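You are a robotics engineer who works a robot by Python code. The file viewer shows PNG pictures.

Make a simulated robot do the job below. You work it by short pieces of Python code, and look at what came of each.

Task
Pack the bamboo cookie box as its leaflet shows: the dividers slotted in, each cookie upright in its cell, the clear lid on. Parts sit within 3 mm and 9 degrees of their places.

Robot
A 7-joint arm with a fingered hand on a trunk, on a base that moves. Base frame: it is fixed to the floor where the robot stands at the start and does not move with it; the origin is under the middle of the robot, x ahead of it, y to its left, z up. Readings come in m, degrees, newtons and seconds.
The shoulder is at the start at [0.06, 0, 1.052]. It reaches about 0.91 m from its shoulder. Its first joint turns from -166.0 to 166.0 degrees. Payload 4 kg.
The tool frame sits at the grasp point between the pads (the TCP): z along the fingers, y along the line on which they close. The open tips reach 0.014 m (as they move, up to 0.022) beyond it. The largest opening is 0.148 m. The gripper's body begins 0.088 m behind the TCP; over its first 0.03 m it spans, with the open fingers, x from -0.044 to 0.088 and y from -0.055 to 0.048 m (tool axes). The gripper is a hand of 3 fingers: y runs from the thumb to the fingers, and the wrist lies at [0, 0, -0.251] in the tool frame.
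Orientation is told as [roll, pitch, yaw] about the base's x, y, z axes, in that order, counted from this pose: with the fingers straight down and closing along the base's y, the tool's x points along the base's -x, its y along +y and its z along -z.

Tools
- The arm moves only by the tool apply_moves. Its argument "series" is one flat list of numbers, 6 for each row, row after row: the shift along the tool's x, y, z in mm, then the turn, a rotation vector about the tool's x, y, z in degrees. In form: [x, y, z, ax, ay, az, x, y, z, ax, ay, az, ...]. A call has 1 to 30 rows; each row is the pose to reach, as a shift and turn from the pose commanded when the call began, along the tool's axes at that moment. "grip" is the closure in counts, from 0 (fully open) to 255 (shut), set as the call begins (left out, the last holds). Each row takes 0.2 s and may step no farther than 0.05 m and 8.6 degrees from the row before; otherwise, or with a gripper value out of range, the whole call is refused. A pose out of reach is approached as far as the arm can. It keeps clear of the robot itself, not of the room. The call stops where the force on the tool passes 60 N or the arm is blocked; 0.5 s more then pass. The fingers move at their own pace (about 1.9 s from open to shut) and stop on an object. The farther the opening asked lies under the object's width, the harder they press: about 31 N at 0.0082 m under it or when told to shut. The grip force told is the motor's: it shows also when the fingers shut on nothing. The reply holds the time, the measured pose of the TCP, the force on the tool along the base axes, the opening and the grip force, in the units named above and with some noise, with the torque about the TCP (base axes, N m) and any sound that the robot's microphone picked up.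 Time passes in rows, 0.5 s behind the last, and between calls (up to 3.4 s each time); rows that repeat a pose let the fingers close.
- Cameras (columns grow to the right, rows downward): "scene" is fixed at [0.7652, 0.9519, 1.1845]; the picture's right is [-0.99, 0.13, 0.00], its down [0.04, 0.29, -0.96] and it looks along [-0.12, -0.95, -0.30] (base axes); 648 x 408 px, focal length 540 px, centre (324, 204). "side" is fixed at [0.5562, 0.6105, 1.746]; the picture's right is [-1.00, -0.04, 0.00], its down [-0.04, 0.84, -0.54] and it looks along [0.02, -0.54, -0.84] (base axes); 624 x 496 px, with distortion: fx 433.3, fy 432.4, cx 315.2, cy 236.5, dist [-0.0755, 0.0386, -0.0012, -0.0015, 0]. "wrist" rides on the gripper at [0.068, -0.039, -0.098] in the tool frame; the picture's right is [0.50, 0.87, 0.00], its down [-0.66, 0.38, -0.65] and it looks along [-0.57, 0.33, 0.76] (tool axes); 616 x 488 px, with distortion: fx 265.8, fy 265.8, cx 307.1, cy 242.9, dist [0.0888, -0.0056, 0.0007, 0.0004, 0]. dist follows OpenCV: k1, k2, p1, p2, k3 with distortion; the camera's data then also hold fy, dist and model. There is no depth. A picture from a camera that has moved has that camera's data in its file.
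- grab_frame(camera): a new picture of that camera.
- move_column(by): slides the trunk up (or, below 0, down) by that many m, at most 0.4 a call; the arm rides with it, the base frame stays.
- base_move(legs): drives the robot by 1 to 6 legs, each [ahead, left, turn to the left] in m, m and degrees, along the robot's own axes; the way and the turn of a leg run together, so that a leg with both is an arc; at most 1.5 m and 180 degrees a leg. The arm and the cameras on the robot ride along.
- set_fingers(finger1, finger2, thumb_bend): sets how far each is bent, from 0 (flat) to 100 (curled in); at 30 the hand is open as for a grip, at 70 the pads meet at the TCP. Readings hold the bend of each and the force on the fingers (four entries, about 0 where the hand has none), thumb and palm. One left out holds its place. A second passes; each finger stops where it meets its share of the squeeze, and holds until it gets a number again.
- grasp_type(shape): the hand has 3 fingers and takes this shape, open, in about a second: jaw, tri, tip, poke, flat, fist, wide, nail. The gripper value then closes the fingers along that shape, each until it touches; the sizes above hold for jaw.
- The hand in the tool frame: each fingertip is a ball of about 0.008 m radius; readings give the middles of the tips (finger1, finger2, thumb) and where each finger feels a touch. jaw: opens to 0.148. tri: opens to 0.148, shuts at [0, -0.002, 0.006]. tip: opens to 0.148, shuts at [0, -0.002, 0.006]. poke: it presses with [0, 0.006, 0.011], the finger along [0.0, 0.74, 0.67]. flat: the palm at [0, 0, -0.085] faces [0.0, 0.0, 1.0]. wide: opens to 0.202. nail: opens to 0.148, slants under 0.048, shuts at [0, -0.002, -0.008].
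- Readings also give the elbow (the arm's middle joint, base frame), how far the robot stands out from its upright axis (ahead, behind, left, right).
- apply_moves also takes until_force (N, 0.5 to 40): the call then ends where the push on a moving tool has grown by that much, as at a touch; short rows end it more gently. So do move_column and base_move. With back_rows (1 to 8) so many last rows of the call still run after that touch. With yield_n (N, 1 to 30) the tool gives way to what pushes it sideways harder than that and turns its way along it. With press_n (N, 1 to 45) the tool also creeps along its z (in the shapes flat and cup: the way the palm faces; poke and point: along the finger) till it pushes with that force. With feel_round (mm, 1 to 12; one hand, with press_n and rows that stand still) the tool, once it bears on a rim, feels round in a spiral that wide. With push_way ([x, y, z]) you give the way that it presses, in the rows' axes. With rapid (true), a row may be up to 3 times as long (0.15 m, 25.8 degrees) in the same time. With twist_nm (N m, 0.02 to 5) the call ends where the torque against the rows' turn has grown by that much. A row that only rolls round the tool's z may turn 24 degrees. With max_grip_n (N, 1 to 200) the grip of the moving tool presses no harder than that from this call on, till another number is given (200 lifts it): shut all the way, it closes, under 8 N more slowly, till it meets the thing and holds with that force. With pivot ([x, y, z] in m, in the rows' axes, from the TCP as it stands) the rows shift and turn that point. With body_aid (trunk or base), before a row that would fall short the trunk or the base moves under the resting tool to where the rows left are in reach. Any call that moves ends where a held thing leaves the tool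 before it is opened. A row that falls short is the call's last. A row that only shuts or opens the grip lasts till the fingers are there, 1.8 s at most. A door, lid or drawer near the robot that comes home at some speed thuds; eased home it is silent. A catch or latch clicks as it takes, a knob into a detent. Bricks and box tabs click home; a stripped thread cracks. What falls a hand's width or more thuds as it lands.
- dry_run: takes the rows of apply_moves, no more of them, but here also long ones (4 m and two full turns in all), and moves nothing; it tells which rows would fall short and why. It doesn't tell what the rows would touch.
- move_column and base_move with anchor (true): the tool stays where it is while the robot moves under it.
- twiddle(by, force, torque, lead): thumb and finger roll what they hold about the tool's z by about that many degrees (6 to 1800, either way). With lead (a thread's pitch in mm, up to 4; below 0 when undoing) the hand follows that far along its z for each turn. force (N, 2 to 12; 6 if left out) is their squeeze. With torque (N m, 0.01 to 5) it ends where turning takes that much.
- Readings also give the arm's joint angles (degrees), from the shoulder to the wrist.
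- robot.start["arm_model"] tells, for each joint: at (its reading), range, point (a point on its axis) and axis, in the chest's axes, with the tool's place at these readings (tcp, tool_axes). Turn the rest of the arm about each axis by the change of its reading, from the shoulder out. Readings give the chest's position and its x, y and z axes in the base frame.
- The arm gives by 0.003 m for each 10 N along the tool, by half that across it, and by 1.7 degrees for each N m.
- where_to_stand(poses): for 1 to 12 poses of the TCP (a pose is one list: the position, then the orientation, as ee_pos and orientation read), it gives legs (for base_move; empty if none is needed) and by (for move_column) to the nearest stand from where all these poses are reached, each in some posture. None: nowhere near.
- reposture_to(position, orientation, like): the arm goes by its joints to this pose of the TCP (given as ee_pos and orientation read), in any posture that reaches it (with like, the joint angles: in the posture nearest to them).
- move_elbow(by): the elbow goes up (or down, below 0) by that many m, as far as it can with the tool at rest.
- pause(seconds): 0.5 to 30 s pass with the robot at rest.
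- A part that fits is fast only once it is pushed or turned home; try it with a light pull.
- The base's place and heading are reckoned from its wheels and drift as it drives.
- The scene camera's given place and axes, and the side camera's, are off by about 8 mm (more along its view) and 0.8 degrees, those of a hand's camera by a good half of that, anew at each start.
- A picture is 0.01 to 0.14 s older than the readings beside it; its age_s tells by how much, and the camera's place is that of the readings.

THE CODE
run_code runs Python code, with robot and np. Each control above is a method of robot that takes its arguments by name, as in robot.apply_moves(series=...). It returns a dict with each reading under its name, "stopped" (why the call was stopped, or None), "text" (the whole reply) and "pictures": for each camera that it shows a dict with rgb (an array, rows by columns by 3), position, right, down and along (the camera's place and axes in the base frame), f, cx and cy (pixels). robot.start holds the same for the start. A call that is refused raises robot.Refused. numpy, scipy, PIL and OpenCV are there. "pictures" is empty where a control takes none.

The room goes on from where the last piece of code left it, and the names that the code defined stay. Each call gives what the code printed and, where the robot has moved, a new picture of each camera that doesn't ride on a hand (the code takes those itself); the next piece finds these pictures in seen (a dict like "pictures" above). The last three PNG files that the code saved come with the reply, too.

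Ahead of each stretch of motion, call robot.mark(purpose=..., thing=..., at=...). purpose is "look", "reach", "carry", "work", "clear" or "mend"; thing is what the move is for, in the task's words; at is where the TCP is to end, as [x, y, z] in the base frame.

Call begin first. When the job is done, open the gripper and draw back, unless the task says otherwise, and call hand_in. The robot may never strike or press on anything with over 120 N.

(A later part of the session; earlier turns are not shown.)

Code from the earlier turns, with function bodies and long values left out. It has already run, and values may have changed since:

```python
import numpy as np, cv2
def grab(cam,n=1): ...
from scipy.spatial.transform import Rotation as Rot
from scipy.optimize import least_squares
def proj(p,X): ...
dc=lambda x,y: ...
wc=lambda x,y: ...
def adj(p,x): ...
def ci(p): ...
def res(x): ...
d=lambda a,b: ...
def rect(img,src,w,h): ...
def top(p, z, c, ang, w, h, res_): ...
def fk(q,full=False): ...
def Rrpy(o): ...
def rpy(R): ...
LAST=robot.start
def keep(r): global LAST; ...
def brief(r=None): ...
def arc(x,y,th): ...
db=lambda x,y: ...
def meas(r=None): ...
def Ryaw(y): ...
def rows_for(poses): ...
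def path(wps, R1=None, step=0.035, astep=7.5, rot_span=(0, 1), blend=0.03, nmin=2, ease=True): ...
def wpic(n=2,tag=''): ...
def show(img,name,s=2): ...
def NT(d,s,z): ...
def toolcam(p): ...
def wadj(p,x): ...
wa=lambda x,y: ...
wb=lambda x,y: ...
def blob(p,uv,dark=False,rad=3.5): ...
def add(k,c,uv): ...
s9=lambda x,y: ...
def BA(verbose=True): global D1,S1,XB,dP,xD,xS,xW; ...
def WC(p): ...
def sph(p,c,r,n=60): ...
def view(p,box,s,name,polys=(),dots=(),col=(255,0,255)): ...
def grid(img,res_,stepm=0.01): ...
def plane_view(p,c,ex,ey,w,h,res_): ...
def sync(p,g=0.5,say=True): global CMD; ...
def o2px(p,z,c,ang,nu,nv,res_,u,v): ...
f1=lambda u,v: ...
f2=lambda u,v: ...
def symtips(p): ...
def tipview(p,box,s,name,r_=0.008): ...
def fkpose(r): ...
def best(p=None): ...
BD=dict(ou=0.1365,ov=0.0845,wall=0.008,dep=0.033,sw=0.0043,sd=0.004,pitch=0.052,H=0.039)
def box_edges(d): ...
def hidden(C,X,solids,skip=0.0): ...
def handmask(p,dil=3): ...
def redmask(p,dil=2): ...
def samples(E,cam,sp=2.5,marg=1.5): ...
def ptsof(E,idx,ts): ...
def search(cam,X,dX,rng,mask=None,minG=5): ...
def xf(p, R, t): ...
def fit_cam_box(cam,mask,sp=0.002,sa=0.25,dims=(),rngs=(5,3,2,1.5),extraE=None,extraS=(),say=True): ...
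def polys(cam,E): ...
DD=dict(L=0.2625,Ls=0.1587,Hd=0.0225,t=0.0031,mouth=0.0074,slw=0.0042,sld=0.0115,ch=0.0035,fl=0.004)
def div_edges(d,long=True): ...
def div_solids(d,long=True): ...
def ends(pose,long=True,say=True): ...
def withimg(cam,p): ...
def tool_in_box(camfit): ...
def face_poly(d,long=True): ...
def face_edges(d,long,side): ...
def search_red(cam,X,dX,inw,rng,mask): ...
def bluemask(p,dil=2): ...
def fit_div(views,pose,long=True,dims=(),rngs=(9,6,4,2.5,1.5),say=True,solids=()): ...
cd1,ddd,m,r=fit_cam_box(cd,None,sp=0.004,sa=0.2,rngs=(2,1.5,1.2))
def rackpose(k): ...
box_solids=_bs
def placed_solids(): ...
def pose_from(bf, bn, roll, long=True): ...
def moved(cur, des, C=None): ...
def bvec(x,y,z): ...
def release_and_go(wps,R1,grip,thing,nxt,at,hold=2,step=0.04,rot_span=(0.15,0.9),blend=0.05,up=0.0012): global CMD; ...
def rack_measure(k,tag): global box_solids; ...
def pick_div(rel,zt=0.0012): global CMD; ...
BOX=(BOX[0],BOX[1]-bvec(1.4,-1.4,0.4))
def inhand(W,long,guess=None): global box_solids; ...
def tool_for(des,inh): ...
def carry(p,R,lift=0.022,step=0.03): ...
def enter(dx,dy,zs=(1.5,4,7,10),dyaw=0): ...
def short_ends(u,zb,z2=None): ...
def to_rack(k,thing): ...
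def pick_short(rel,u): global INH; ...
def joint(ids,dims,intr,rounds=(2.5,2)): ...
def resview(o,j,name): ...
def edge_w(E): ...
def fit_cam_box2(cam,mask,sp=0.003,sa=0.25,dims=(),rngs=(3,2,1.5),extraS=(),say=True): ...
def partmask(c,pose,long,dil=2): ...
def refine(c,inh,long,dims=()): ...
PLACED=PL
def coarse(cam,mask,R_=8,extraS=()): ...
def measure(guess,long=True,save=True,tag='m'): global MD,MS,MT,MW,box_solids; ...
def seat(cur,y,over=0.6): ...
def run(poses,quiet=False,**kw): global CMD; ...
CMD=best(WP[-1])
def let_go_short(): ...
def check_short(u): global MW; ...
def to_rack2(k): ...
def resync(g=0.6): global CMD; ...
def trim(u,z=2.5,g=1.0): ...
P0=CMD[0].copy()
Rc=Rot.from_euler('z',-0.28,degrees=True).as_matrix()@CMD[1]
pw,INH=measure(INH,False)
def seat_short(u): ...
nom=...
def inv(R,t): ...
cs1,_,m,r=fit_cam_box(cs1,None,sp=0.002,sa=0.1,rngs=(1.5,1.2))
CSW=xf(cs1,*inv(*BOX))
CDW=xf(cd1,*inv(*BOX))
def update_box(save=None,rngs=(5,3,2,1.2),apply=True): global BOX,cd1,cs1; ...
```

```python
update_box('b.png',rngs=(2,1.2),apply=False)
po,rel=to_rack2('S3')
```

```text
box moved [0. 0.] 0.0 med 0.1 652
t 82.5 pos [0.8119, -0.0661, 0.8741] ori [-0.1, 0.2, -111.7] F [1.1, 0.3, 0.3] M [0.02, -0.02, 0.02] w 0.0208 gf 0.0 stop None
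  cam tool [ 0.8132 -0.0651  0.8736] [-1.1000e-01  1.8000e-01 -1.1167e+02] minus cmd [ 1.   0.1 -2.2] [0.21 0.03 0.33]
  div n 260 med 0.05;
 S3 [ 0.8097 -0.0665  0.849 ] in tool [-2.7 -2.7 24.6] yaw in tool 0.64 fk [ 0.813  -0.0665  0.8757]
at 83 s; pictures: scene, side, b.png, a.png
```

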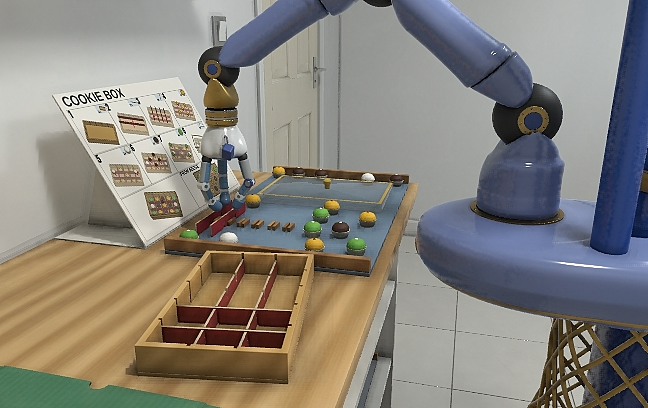

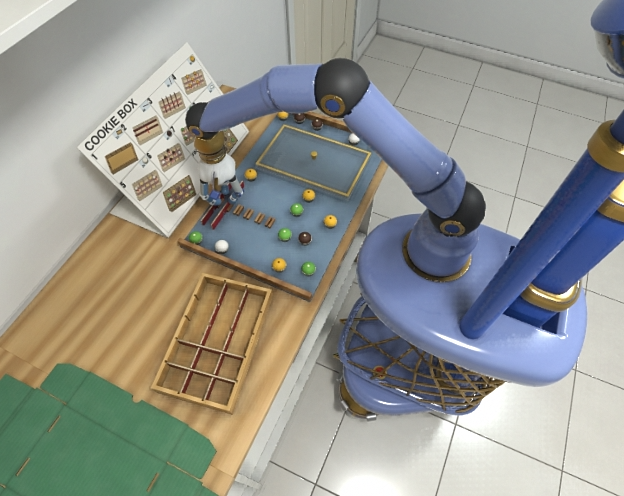

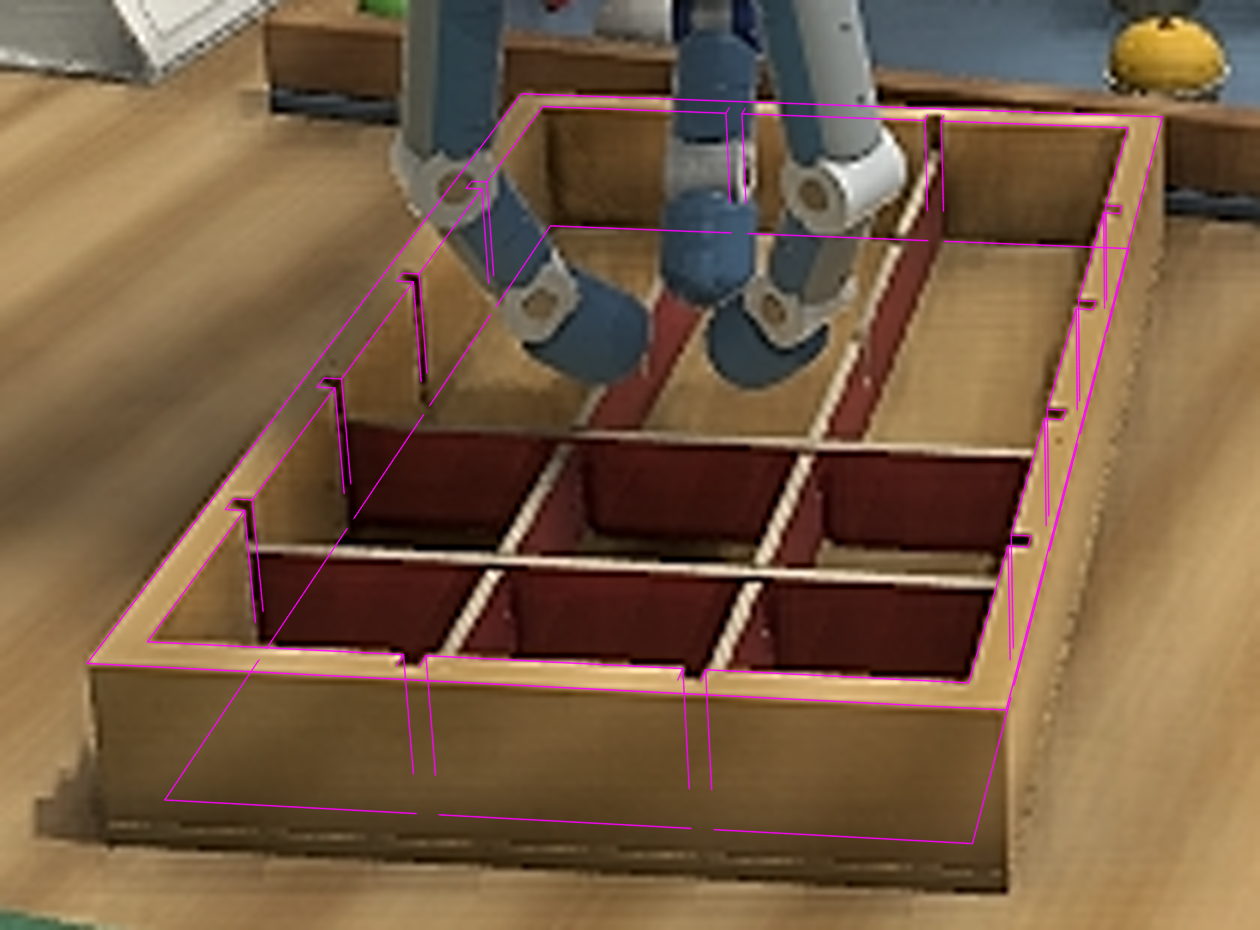

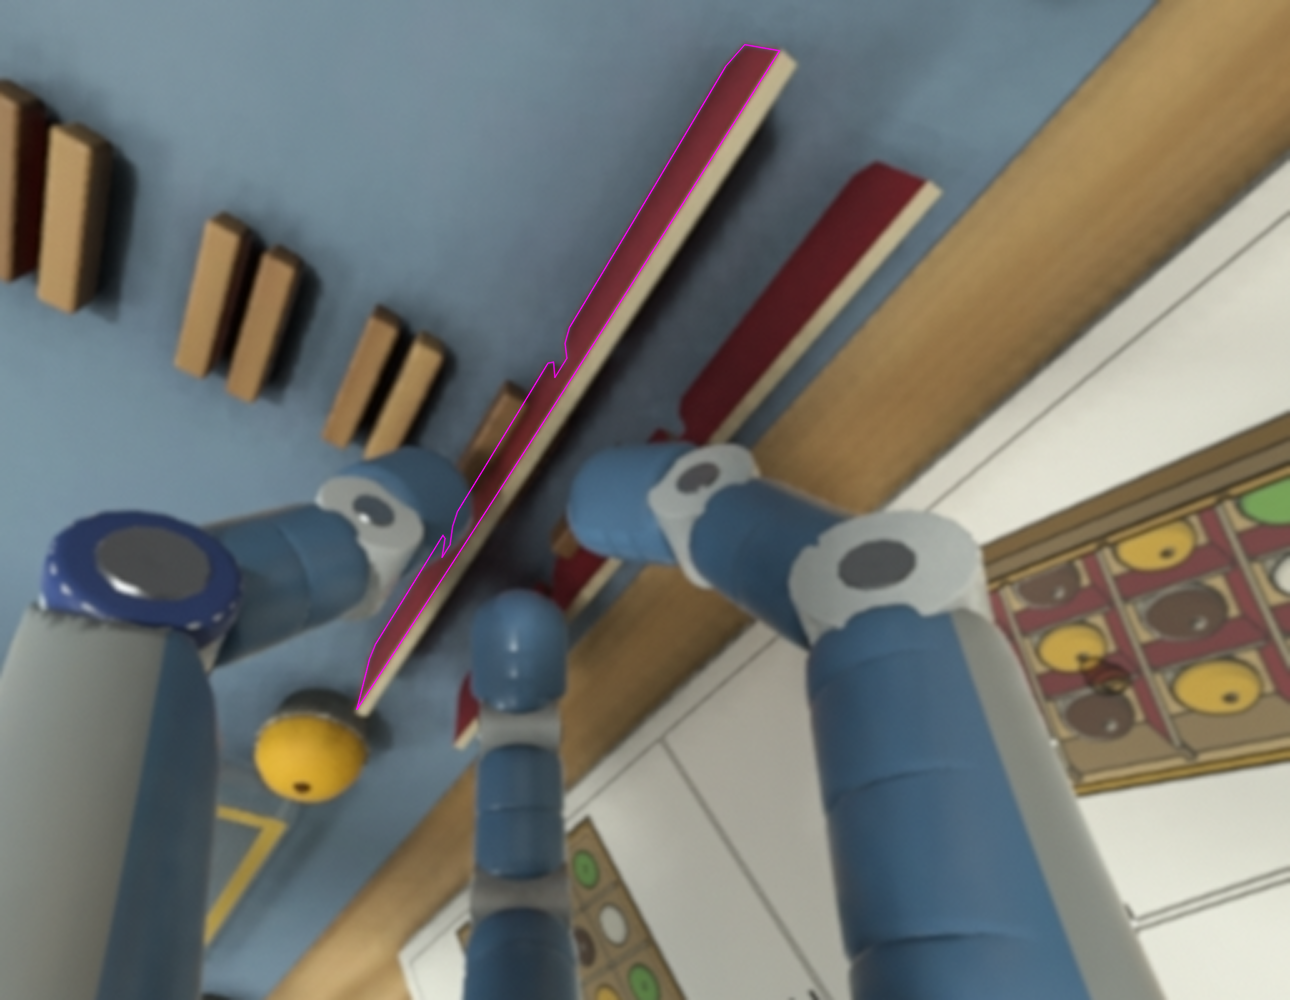

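```python
resync(0.4)
p,R=pick_short(rel+[0,0.0004,0],-26)
if abs(INH[1][0])<0.006 and abs(INH[0][1,2])<0.17:
    carry(p+bvec(0.8,3,-0.5),R,0.018,step=0.035)
    pw,INH=measure(INH,False)
```

```text
t 83.3 pos [0.8097, -0.0684, 0.8529] ori [-0.1, 0.1, -111.7] F [-0.7, 0.4, 0.9] M [0.01, -0.04, 0.02] w 0.0209 gf 0.0 stop None
t 84.6 pos [0.8096, -0.068, 0.8529] ori [-0.1, 0.1, -111.7] F [-0.3, 0.9, -0.6] M [-0.02, 0.01, -0.01] w 0.0093 gf 8.2 stop None
  | ['mean force: [-0.02, -0.56, 0.16]', 'touch: [[0.0044, 0.0011, 0.0032], [-0.0051, 0.0011, 0.0038], [0.0001, -0.0041, 0.0052]]']
[[0.0058, 0.0053, 0.002], [-0.007, 0.0051, 0.0039], [0.0002, -0.0101, 0.0057]] [4.6, 4.9, 0.1, 0.1, 6.5, 0.0]
t 85.8 pos [0.8097, -0.0684, 0.8966] ori [-0.1, 0.1, -111.7] F [0.7, -0.5, 0.4] M [-0.03, 0.0, 0.0] w 0.0089 gf 7.8 stop None
  | ['touch: [[0.0053, 0.0017, 0.0032], [-0.005, 0.001, 0.0036], [0.0006, -0.004, 0.0038]]']
[[0.0068, 0.0057, 0.0029], [-0.007, 0.0051, 0.0039], [0.0002, -0.0101, 0.0057]] [5.1, 5.1, 0.0, 0.1, 7.2, 0.1]
  div n 302 med 0.05;
 in hand [-0.  -1.5 -0.3] long axis [ 1.     0.015 -0.024] up [-0.023 -0.046 -0.999]
[0.77559927 0.27316679 0.88674755] [ -2.65981946  -1.31721684 -11.3733814 ]
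t 90.7 pos [0.7793, 0.2745, 0.8864] ori [-2.6, -1.4, -11.6] F [0.6, -0.2, 1.2] M [-0.03, -0.03, -0.03] w 0.0093 gf 8.3 stop None
  | ['touch: [[0.0048, 0.0004, 0.003], [-0.0057, 0.0002, 0.0047], [-0.0001, -0.0043, 0.004]]']
  div n 234 med 0.05;  box2 n 1034 slot med 0.24 116 dpos [-0.15  0.04  0.01] drot [-0.01 -0.06 -0.01] {}

  bottom ends [[80.34, -28.1, 5.8], [-78.15, -26.11, 5.53]] top ends [[80.3, -27.87, 29.1], [-78.19, -25.87, 28.83]] roll -0.58
  tool in box [  0.6 -25.2  28.6] minus cmd [-0.1 -3.7 -0.3] div in tool [-0.4 -1.7 -0.2] [ 0.999  0.024 -0.026]
at 91 s; pictures: scene, side, c.png, a.png, b.png
```

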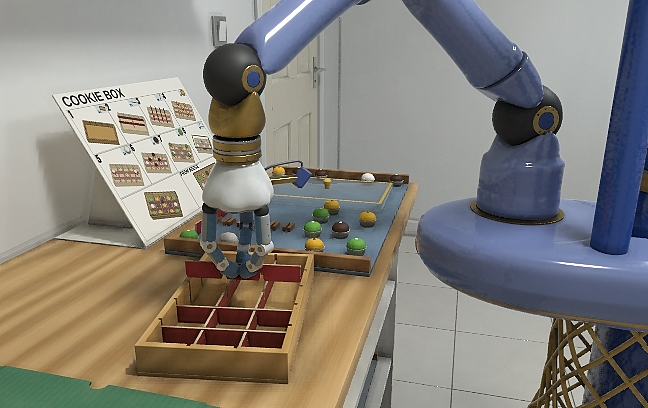

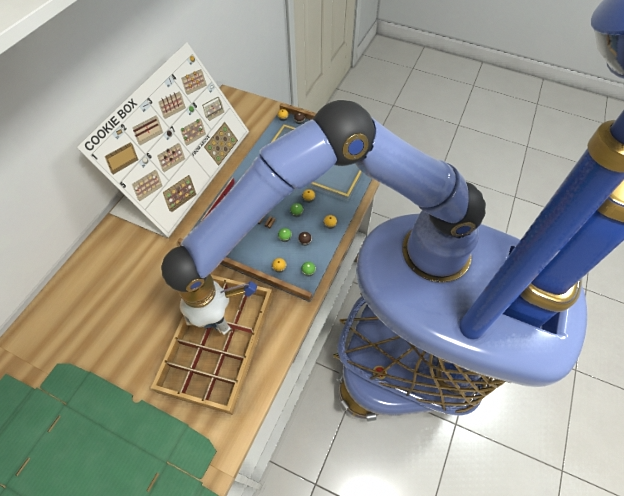

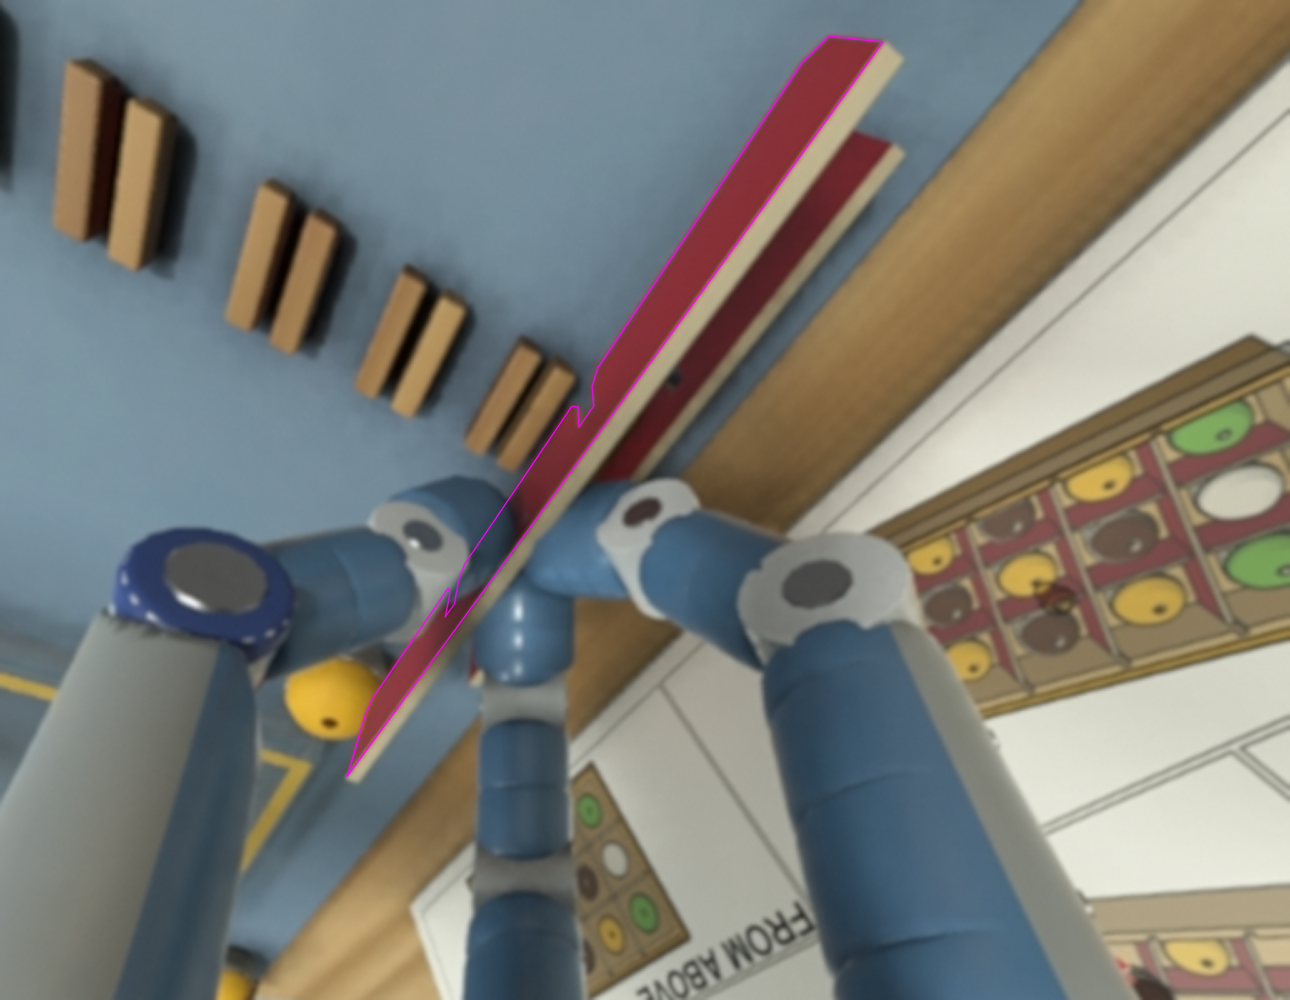

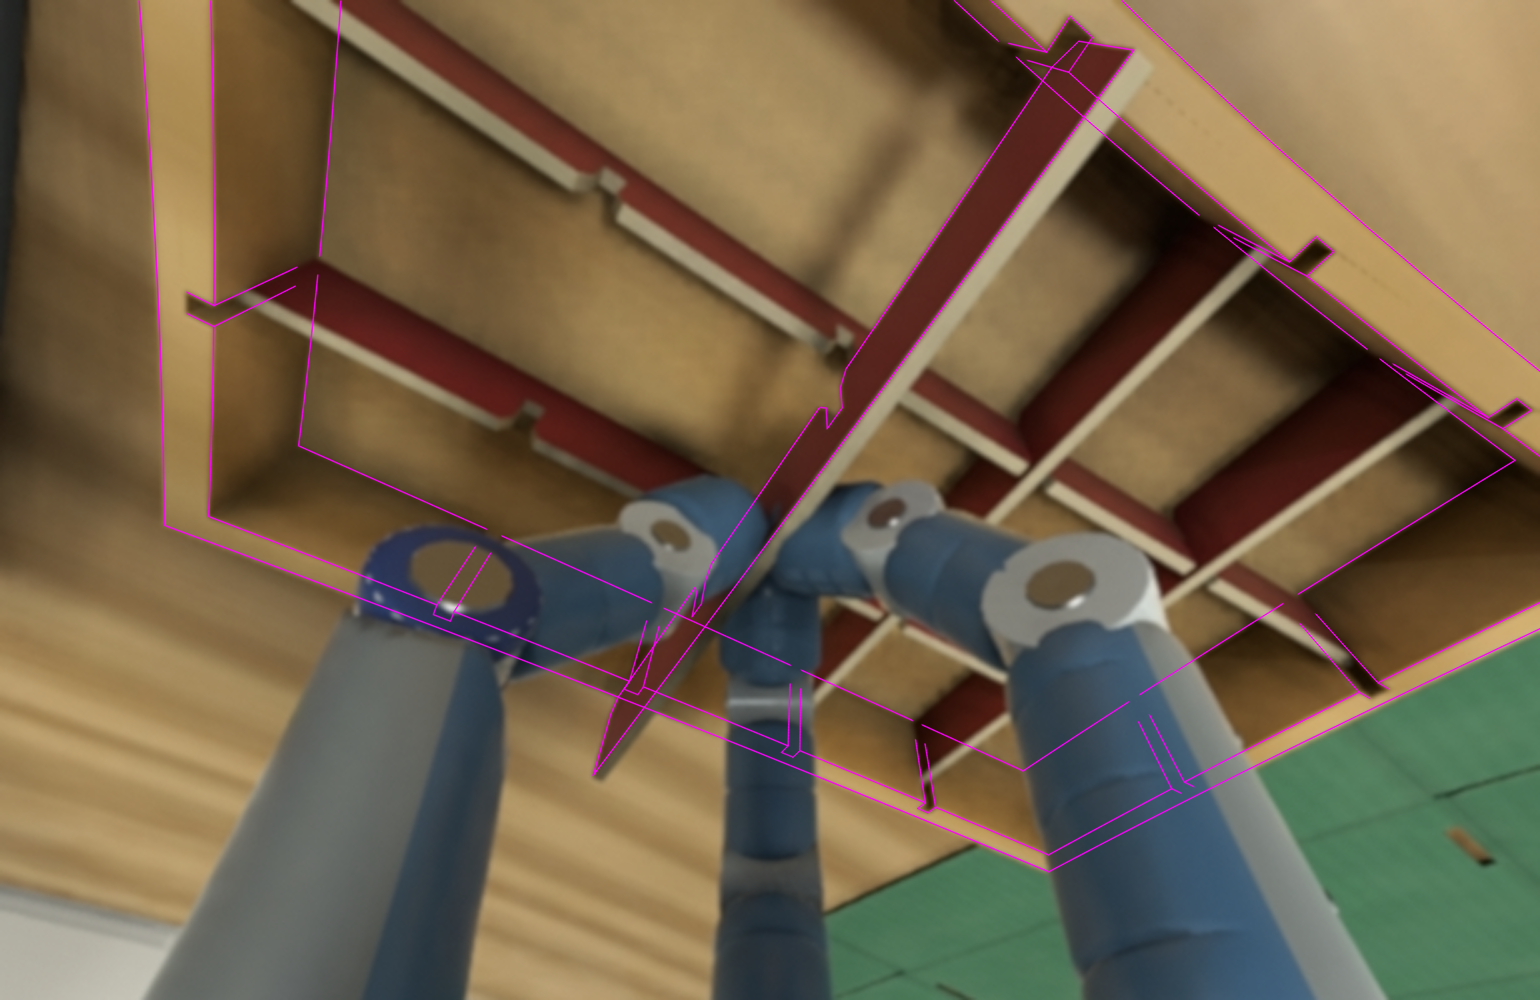

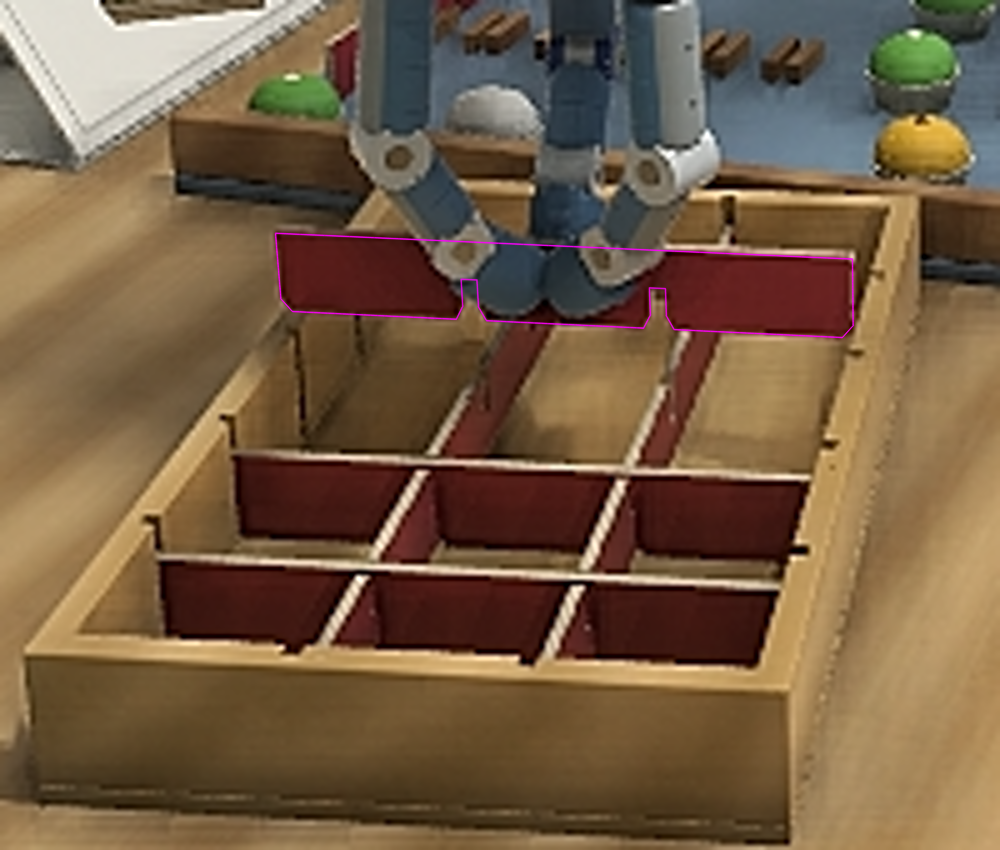

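```python
def trim(u,z=2.0,g=1.0,dyaw=0):
    des=pose_from(*short_ends(u,z),0); p,R=moved(pw,des)
    d=p-CMD[0]; d[:2]*=g; R=Rot.from_euler('z',dyaw,degrees=True).as_matrix()@R
    run(path([CMD[0]+d],R,step=0.004))
trim(-26,2.0,0.85,-0.42)
pw,INH=measure(INH,False,save=False)
```

```text
t 91.4 pos [0.7787, 0.2762, 0.8831] ori [-2.2, -1.4, -11.2] F [-0.2, -0.8, -0.6] M [0.0, 0.01, -0.02] w 0.0093 gf 8.5 stop None
  | ['touch: [[0.0048, 0.0006, 0.0034], [-0.0051, 0.0003, 0.004], [-0.0004, -0.0037, 0.0042]]']
  div n 228 med 0.05;  box2 n 1059 slot med 0.27 125 dpos [-0.14 -0.01  0.01] drot [-0.   -0.06 -0.02] {}

  bottom ends [[79.42, -26.53, 1.13], [-79.08, -25.95, 1.43]] top ends [[79.46, -26.49, 24.43], [-79.04, -25.92, 24.73]] roll -0.08
  tool in box [ -0.3 -24.6  24.3] minus cmd [-0.1 -3.8 -1. ] div in tool [-0.5 -1.7 -0.2] [ 0.999  0.024 -0.028]
at 91 s; pictures: scene, side
```

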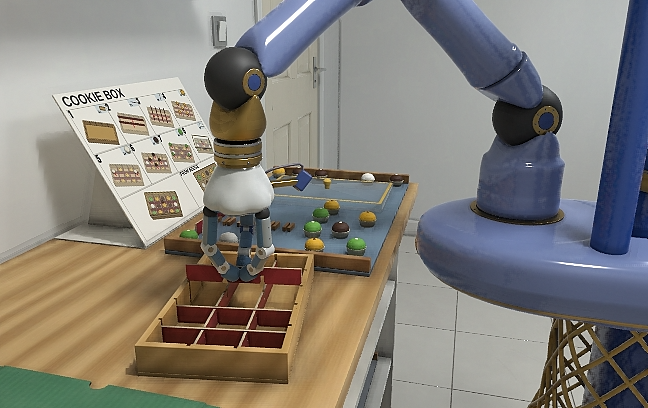

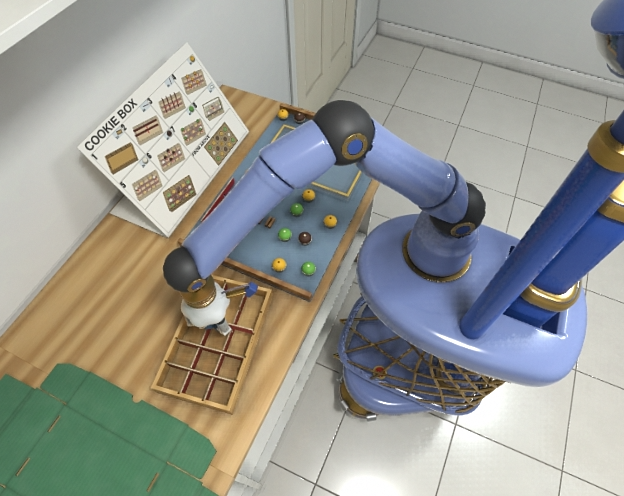

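```python
P0=CMD[0].copy();Rc=Rot.from_euler('z',0.12,degrees=True).as_matrix()@CMD[1]
robot.mark(purpose='work',thing='short divider',at=(P0+bvec(0,0.3,-28)).tolist())
run([(P0+bvec(-0.1,y,-z),Rc) for y,z in[(0.25,0.5),(0.3,1.6),(0.35,3),(0.35,4.8),(0.3,7)]],until_force=4)
pw,INH=measure(INH,False)
```

```text
t 92.8 pos [0.7769, 0.276, 0.8753] ori [-2.1, -1.5, -11.2] F [0.4, 0.7, 0.4] M [0.01, -0.01, -0.03] w 0.0098 gf 8.8 stop None
  | ['touch: [[0.0049, -0.0006, 0.0028], [-0.0064, -0.0003, 0.0033], [0.0, -0.0031, 0.0049]]']
  div n 175 med 0.05;  box2 n 1080 slot med 0.33 114 dpos [ 0.05 -0.09  0.08] drot [ 0.01  0.   -0.  ] {}

  bottom ends [[78.73, -25.13, -5.18], [-79.77, -26.1, -4.43]] top ends [[78.84, -25.21, 18.12], [-79.66, -26.19, 18.87]] roll 0.21
  tool in box [ -0.9 -24.   18. ] minus cmd [-0.6 -3.5 -0.4] div in tool [-0.5 -1.7 -0.5] [ 0.999  0.014 -0.031]
at 93 s; pictures: scene, side, a.png, b.png
```

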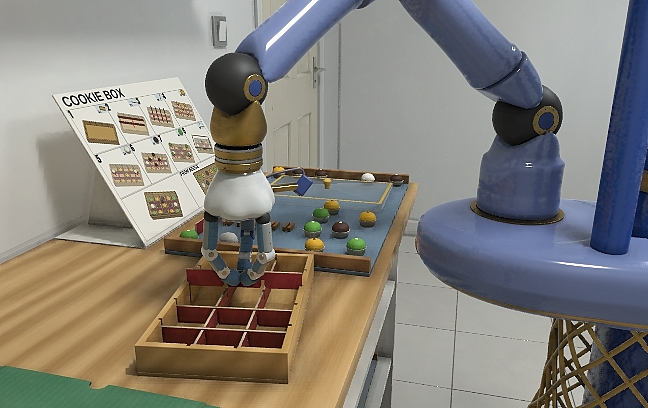

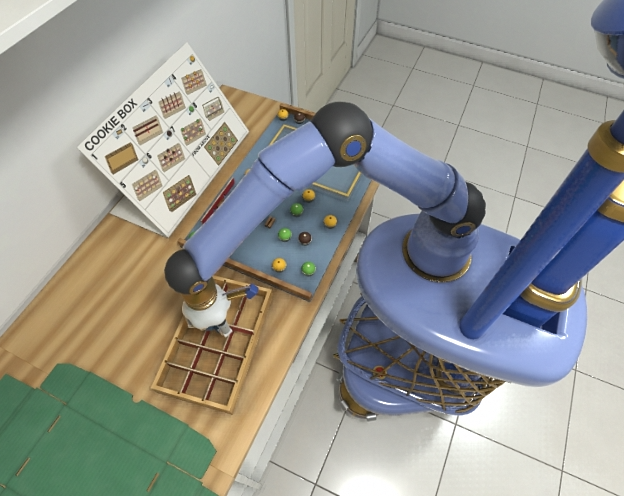

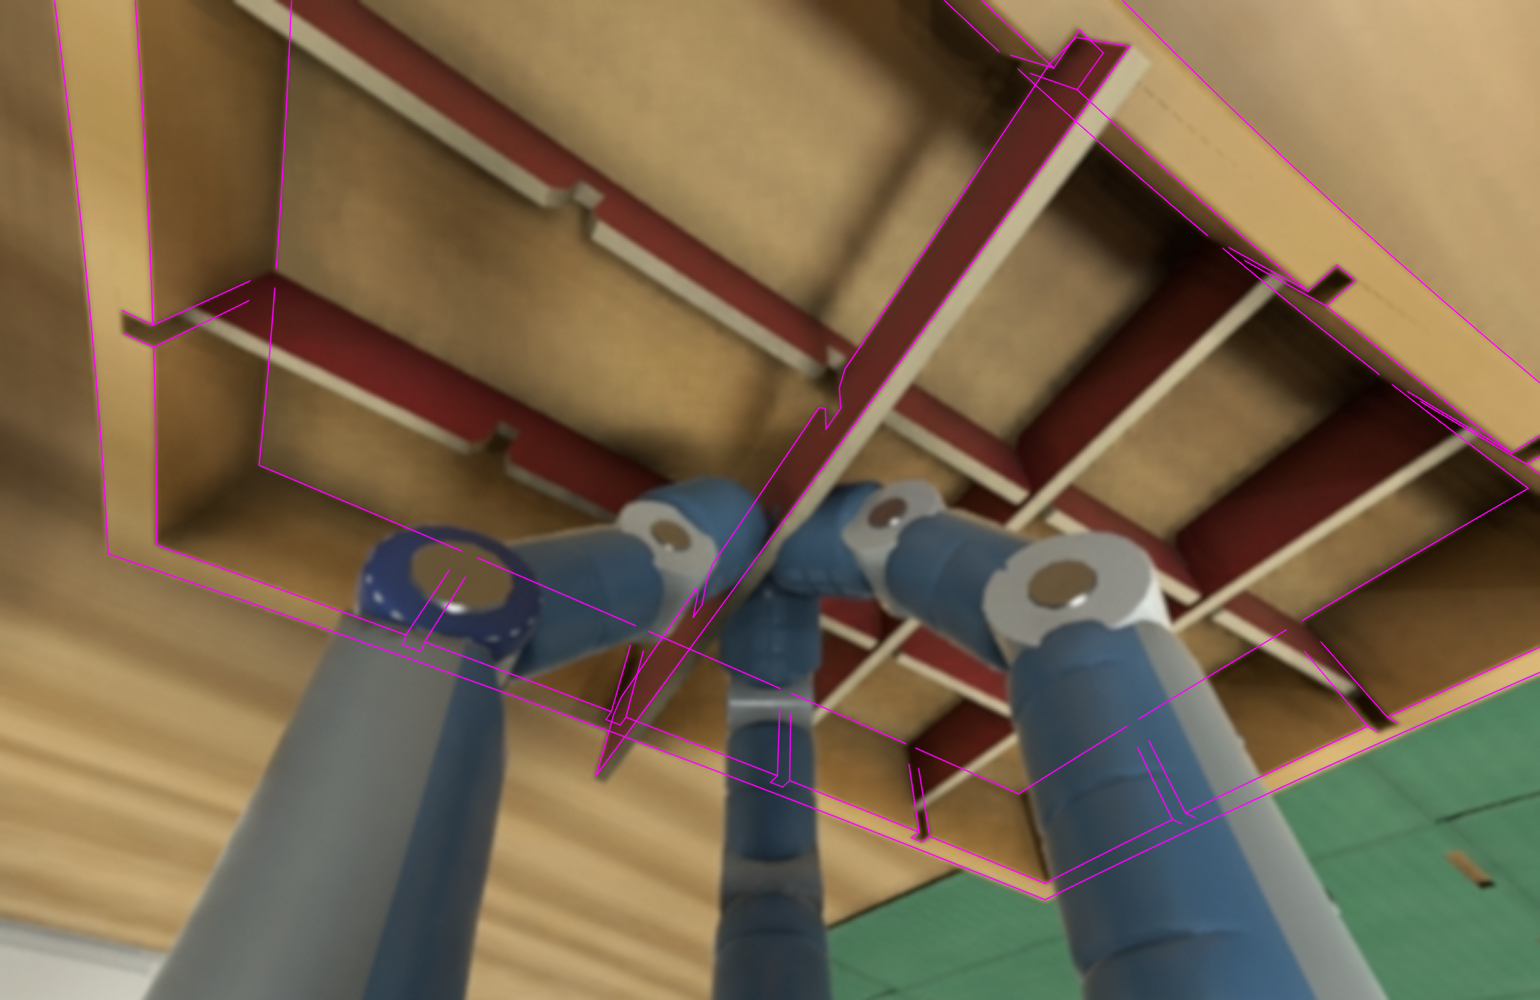

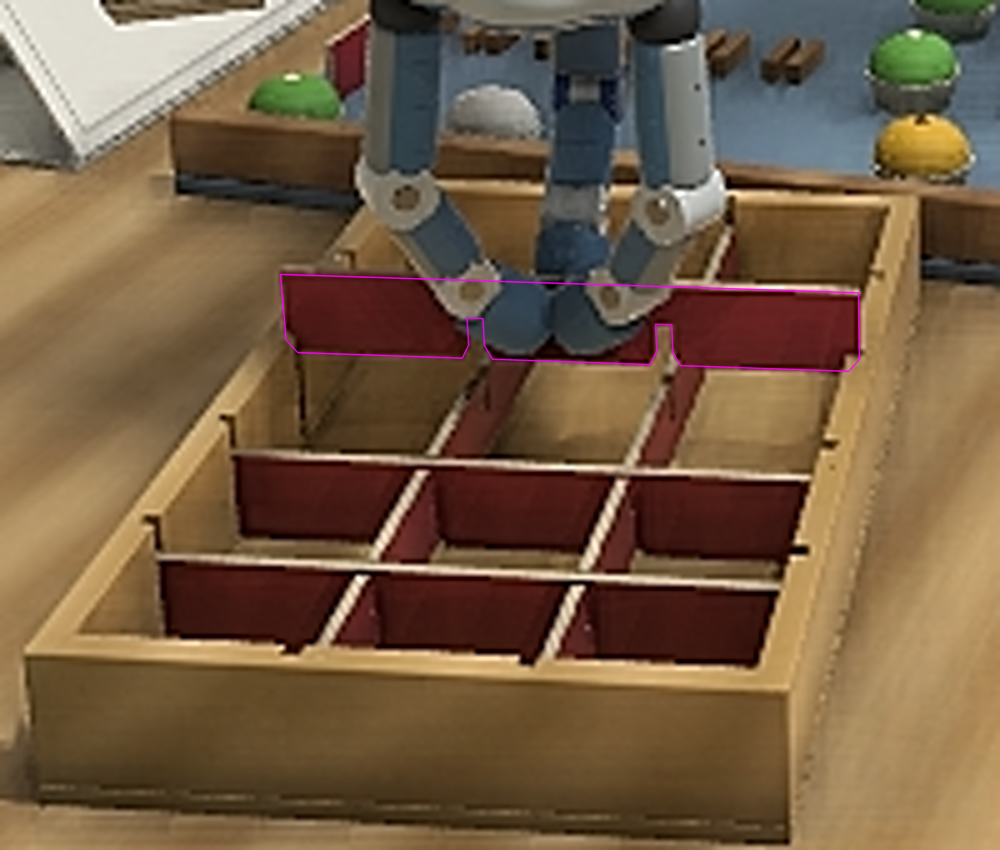

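```python
def seat_short(u,zt=4.3):
    zb=pw[1][2]*1000-DD['Hd']*1000-(MT[0][2]*1000+zt)
    des=pose_from(*short_ends(u,zb),0); p,R=moved(pw,des)
    w=p.copy(); w[2]=CMD[0][2]-0.005
    run(path([w,p],R,step=0.005,rot_span=(0,0.4),blend=0.003),until_force=4)
    return LAST['stopped'] is None or CMD[0][2]-p[2]<0.003
def let_go_short():
    P0,Rc=CMD; robot.mark(purpose='clear',thing='short divider',at=(P0+[0,0,0.033]).tolist())
    run([(P0+[0,0,z],Rc) for z in(0.0012,0.003,0.008,0.017,0.027,0.033)],grip=230)
if seat_short(-26):
    let_go_short(); update_box(); nom=check_short(-26)
```

```text
t 94.5 pos [0.778, 0.2763, 0.8537] ori [-2.1, -1.5, -11.2] F [0.1, 0.4, -1.0] M [-0.01, -0.02, 0.02] w 0.0098 gf 8.3 stop None
  | ['touch: [[0.005, -0.0008, 0.004], [-0.0059, 0.0003, 0.0041], [0.0004, -0.0045, 0.004]]']
t 96.1 pos [0.778, 0.2786, 0.886] ori [-2.1, -1.5, -11.2] F [0.4, 0.4, 0.0] M [-0.01, -0.01, -0.01] w 0.0142 gf 0.2 stop None
  | ['touch: [-, -, [-0.0004, -0.0048, 0.0037]]']
  box moved [-0.02 -0.  ] 0.0 med 0.09 656
  box2 n 1025 slot med 0.33 96 dpos [-0.15  0.18  0.03] drot [-0.03 -0.07 -0.04] {}
  tool in box [ -0.9 -22.7  28.6] minus cmd [-1.1 -1.9 -0.5]
at 96 s; pictures: scene, side, a.png, b.png
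```

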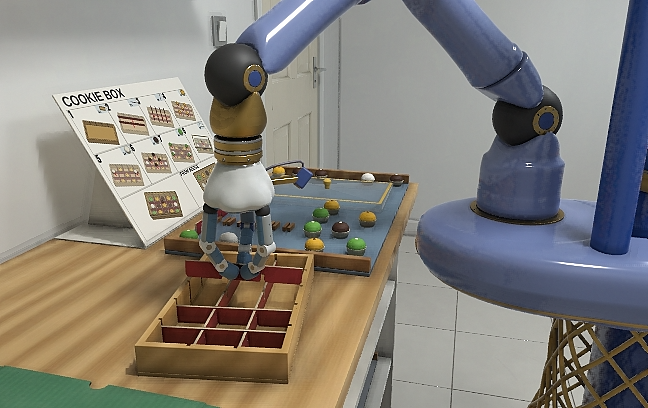

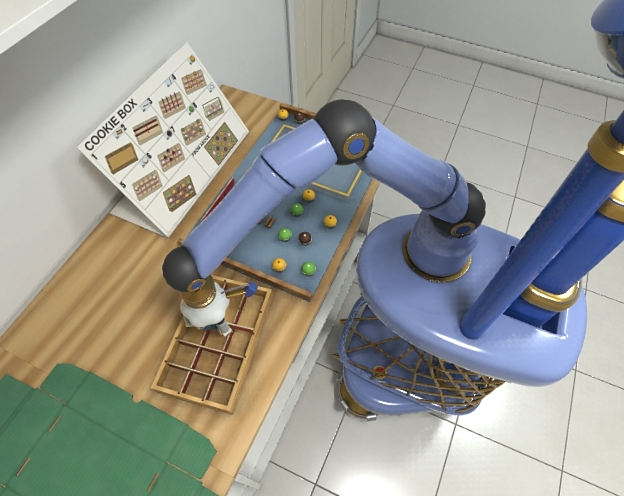

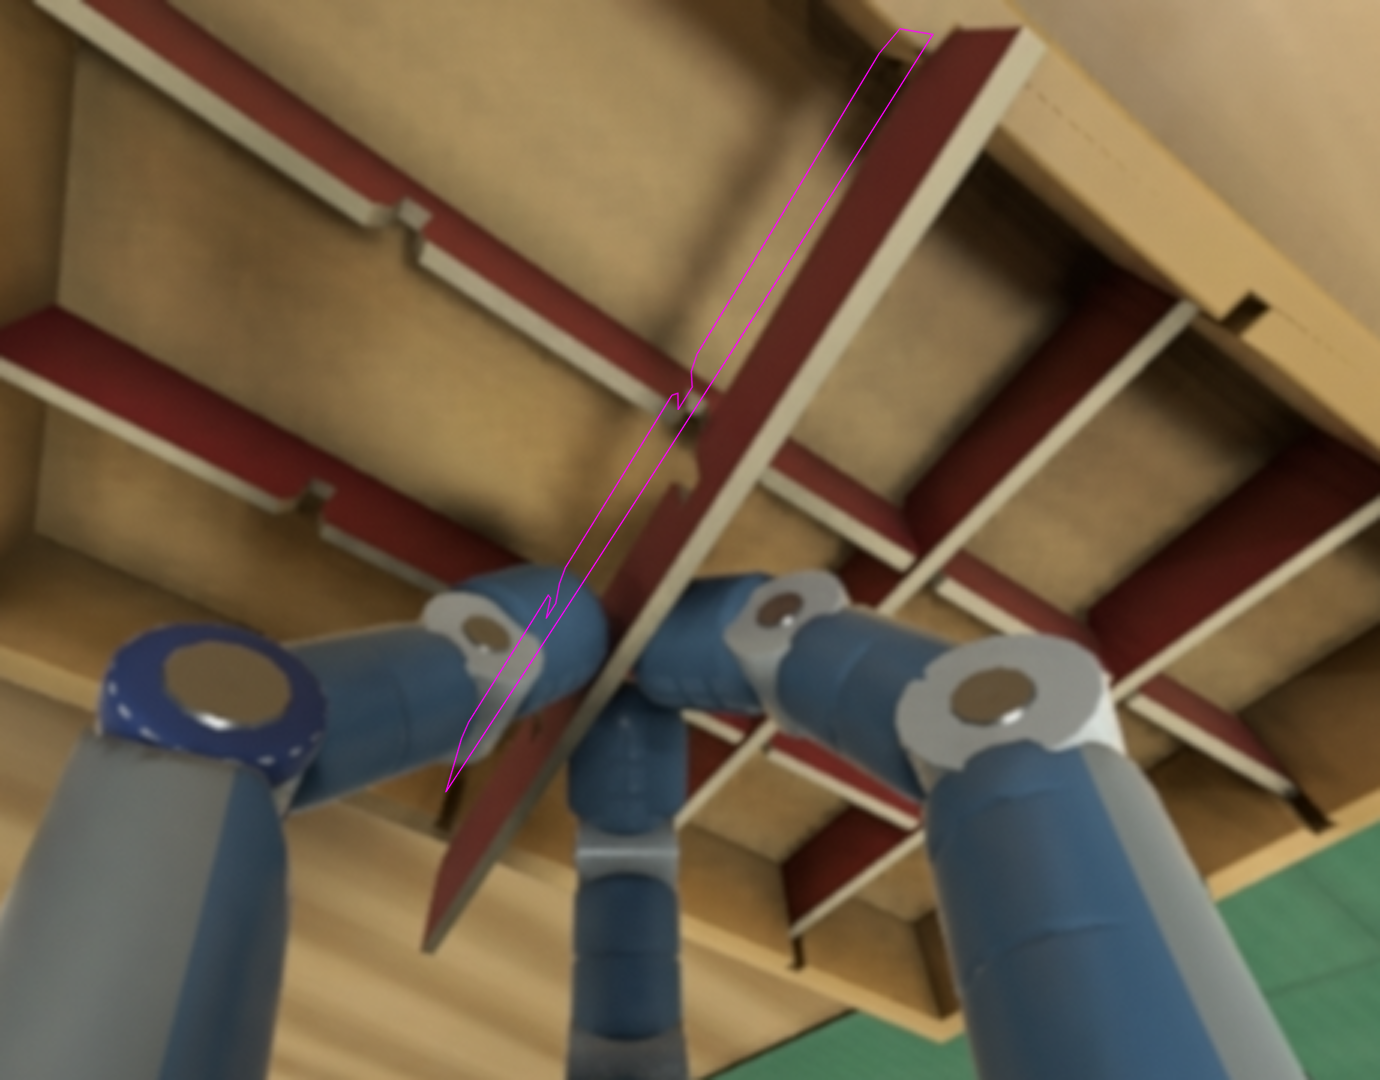

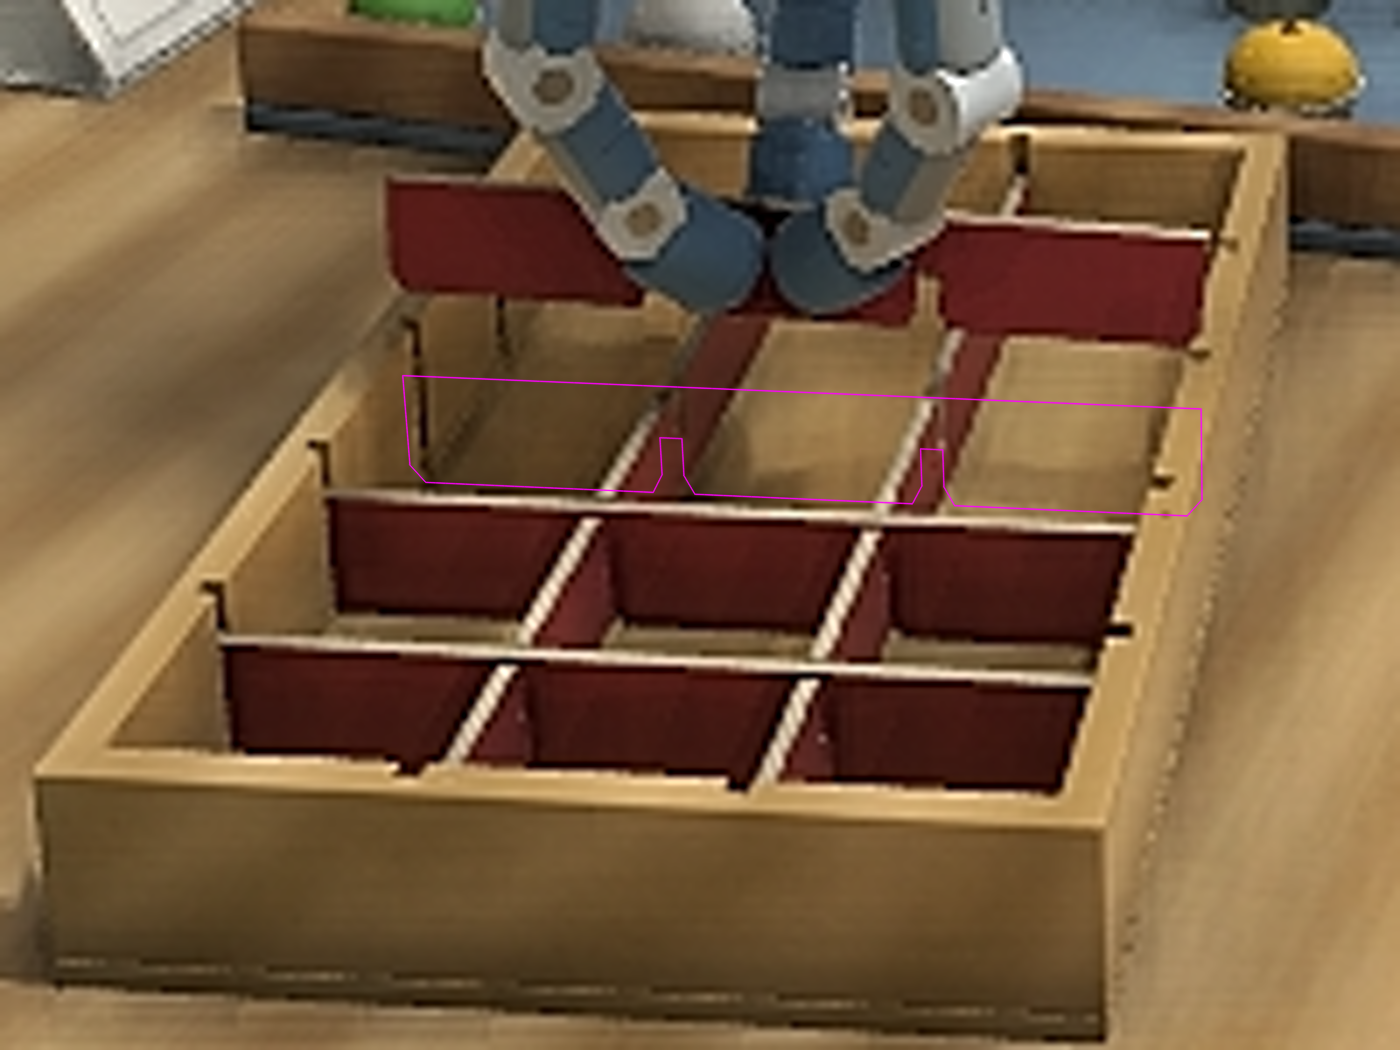

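```python
robot.mark(purpose='mend',thing='short divider',at=(CMD[0]+[0,0,-0.033]).tolist())
run([CMD]*2,grip=245,max_grip_n=12)
print(LAST['fingertips'],LAST['finger forces'])
pw,INH=measure(INH,False)
```

```text
t 97.6 pos [0.7779, 0.2787, 0.8857] ori [-2.1, -1.5, -11.2] F [0.7, -0.2, 0.3] M [-0.01, 0.01, -0.01] w 0.005 gf 0.2 stop None
  | ['mean force: [0.15, 0.06, 0.0]']
[[0.0106, 0.0049, 0.0063], [-0.009, 0.0053, 0.0057], [-0.0001, -0.0112, 0.0061]] [0.0, 0.1, 0.0, 0.1, 0.0, 0.0]
  div n 3 med 0.69;  box2 n 1066 slot med 0.29 110 dpos [-0.05 -0.11 -0.01] drot [ 0.02 -0.05  0.  ] {}

  bottom ends [[78.74, -20.58, 6.1], [-79.58, -28.01, 5.11]] top ends [[78.6, -20.66, 29.4], [-79.73, -28.09, 28.41]] roll 0.18
  tool in box [ -1.1 -22.7  28.3] minus cmd [-1.2 -1.9 -0.7] div in tool [-0.5 -1.7 -0.5] [ 0.999 -0.027 -0.019]
at 98 s; pictures: scene, side, a.png, b.png
```

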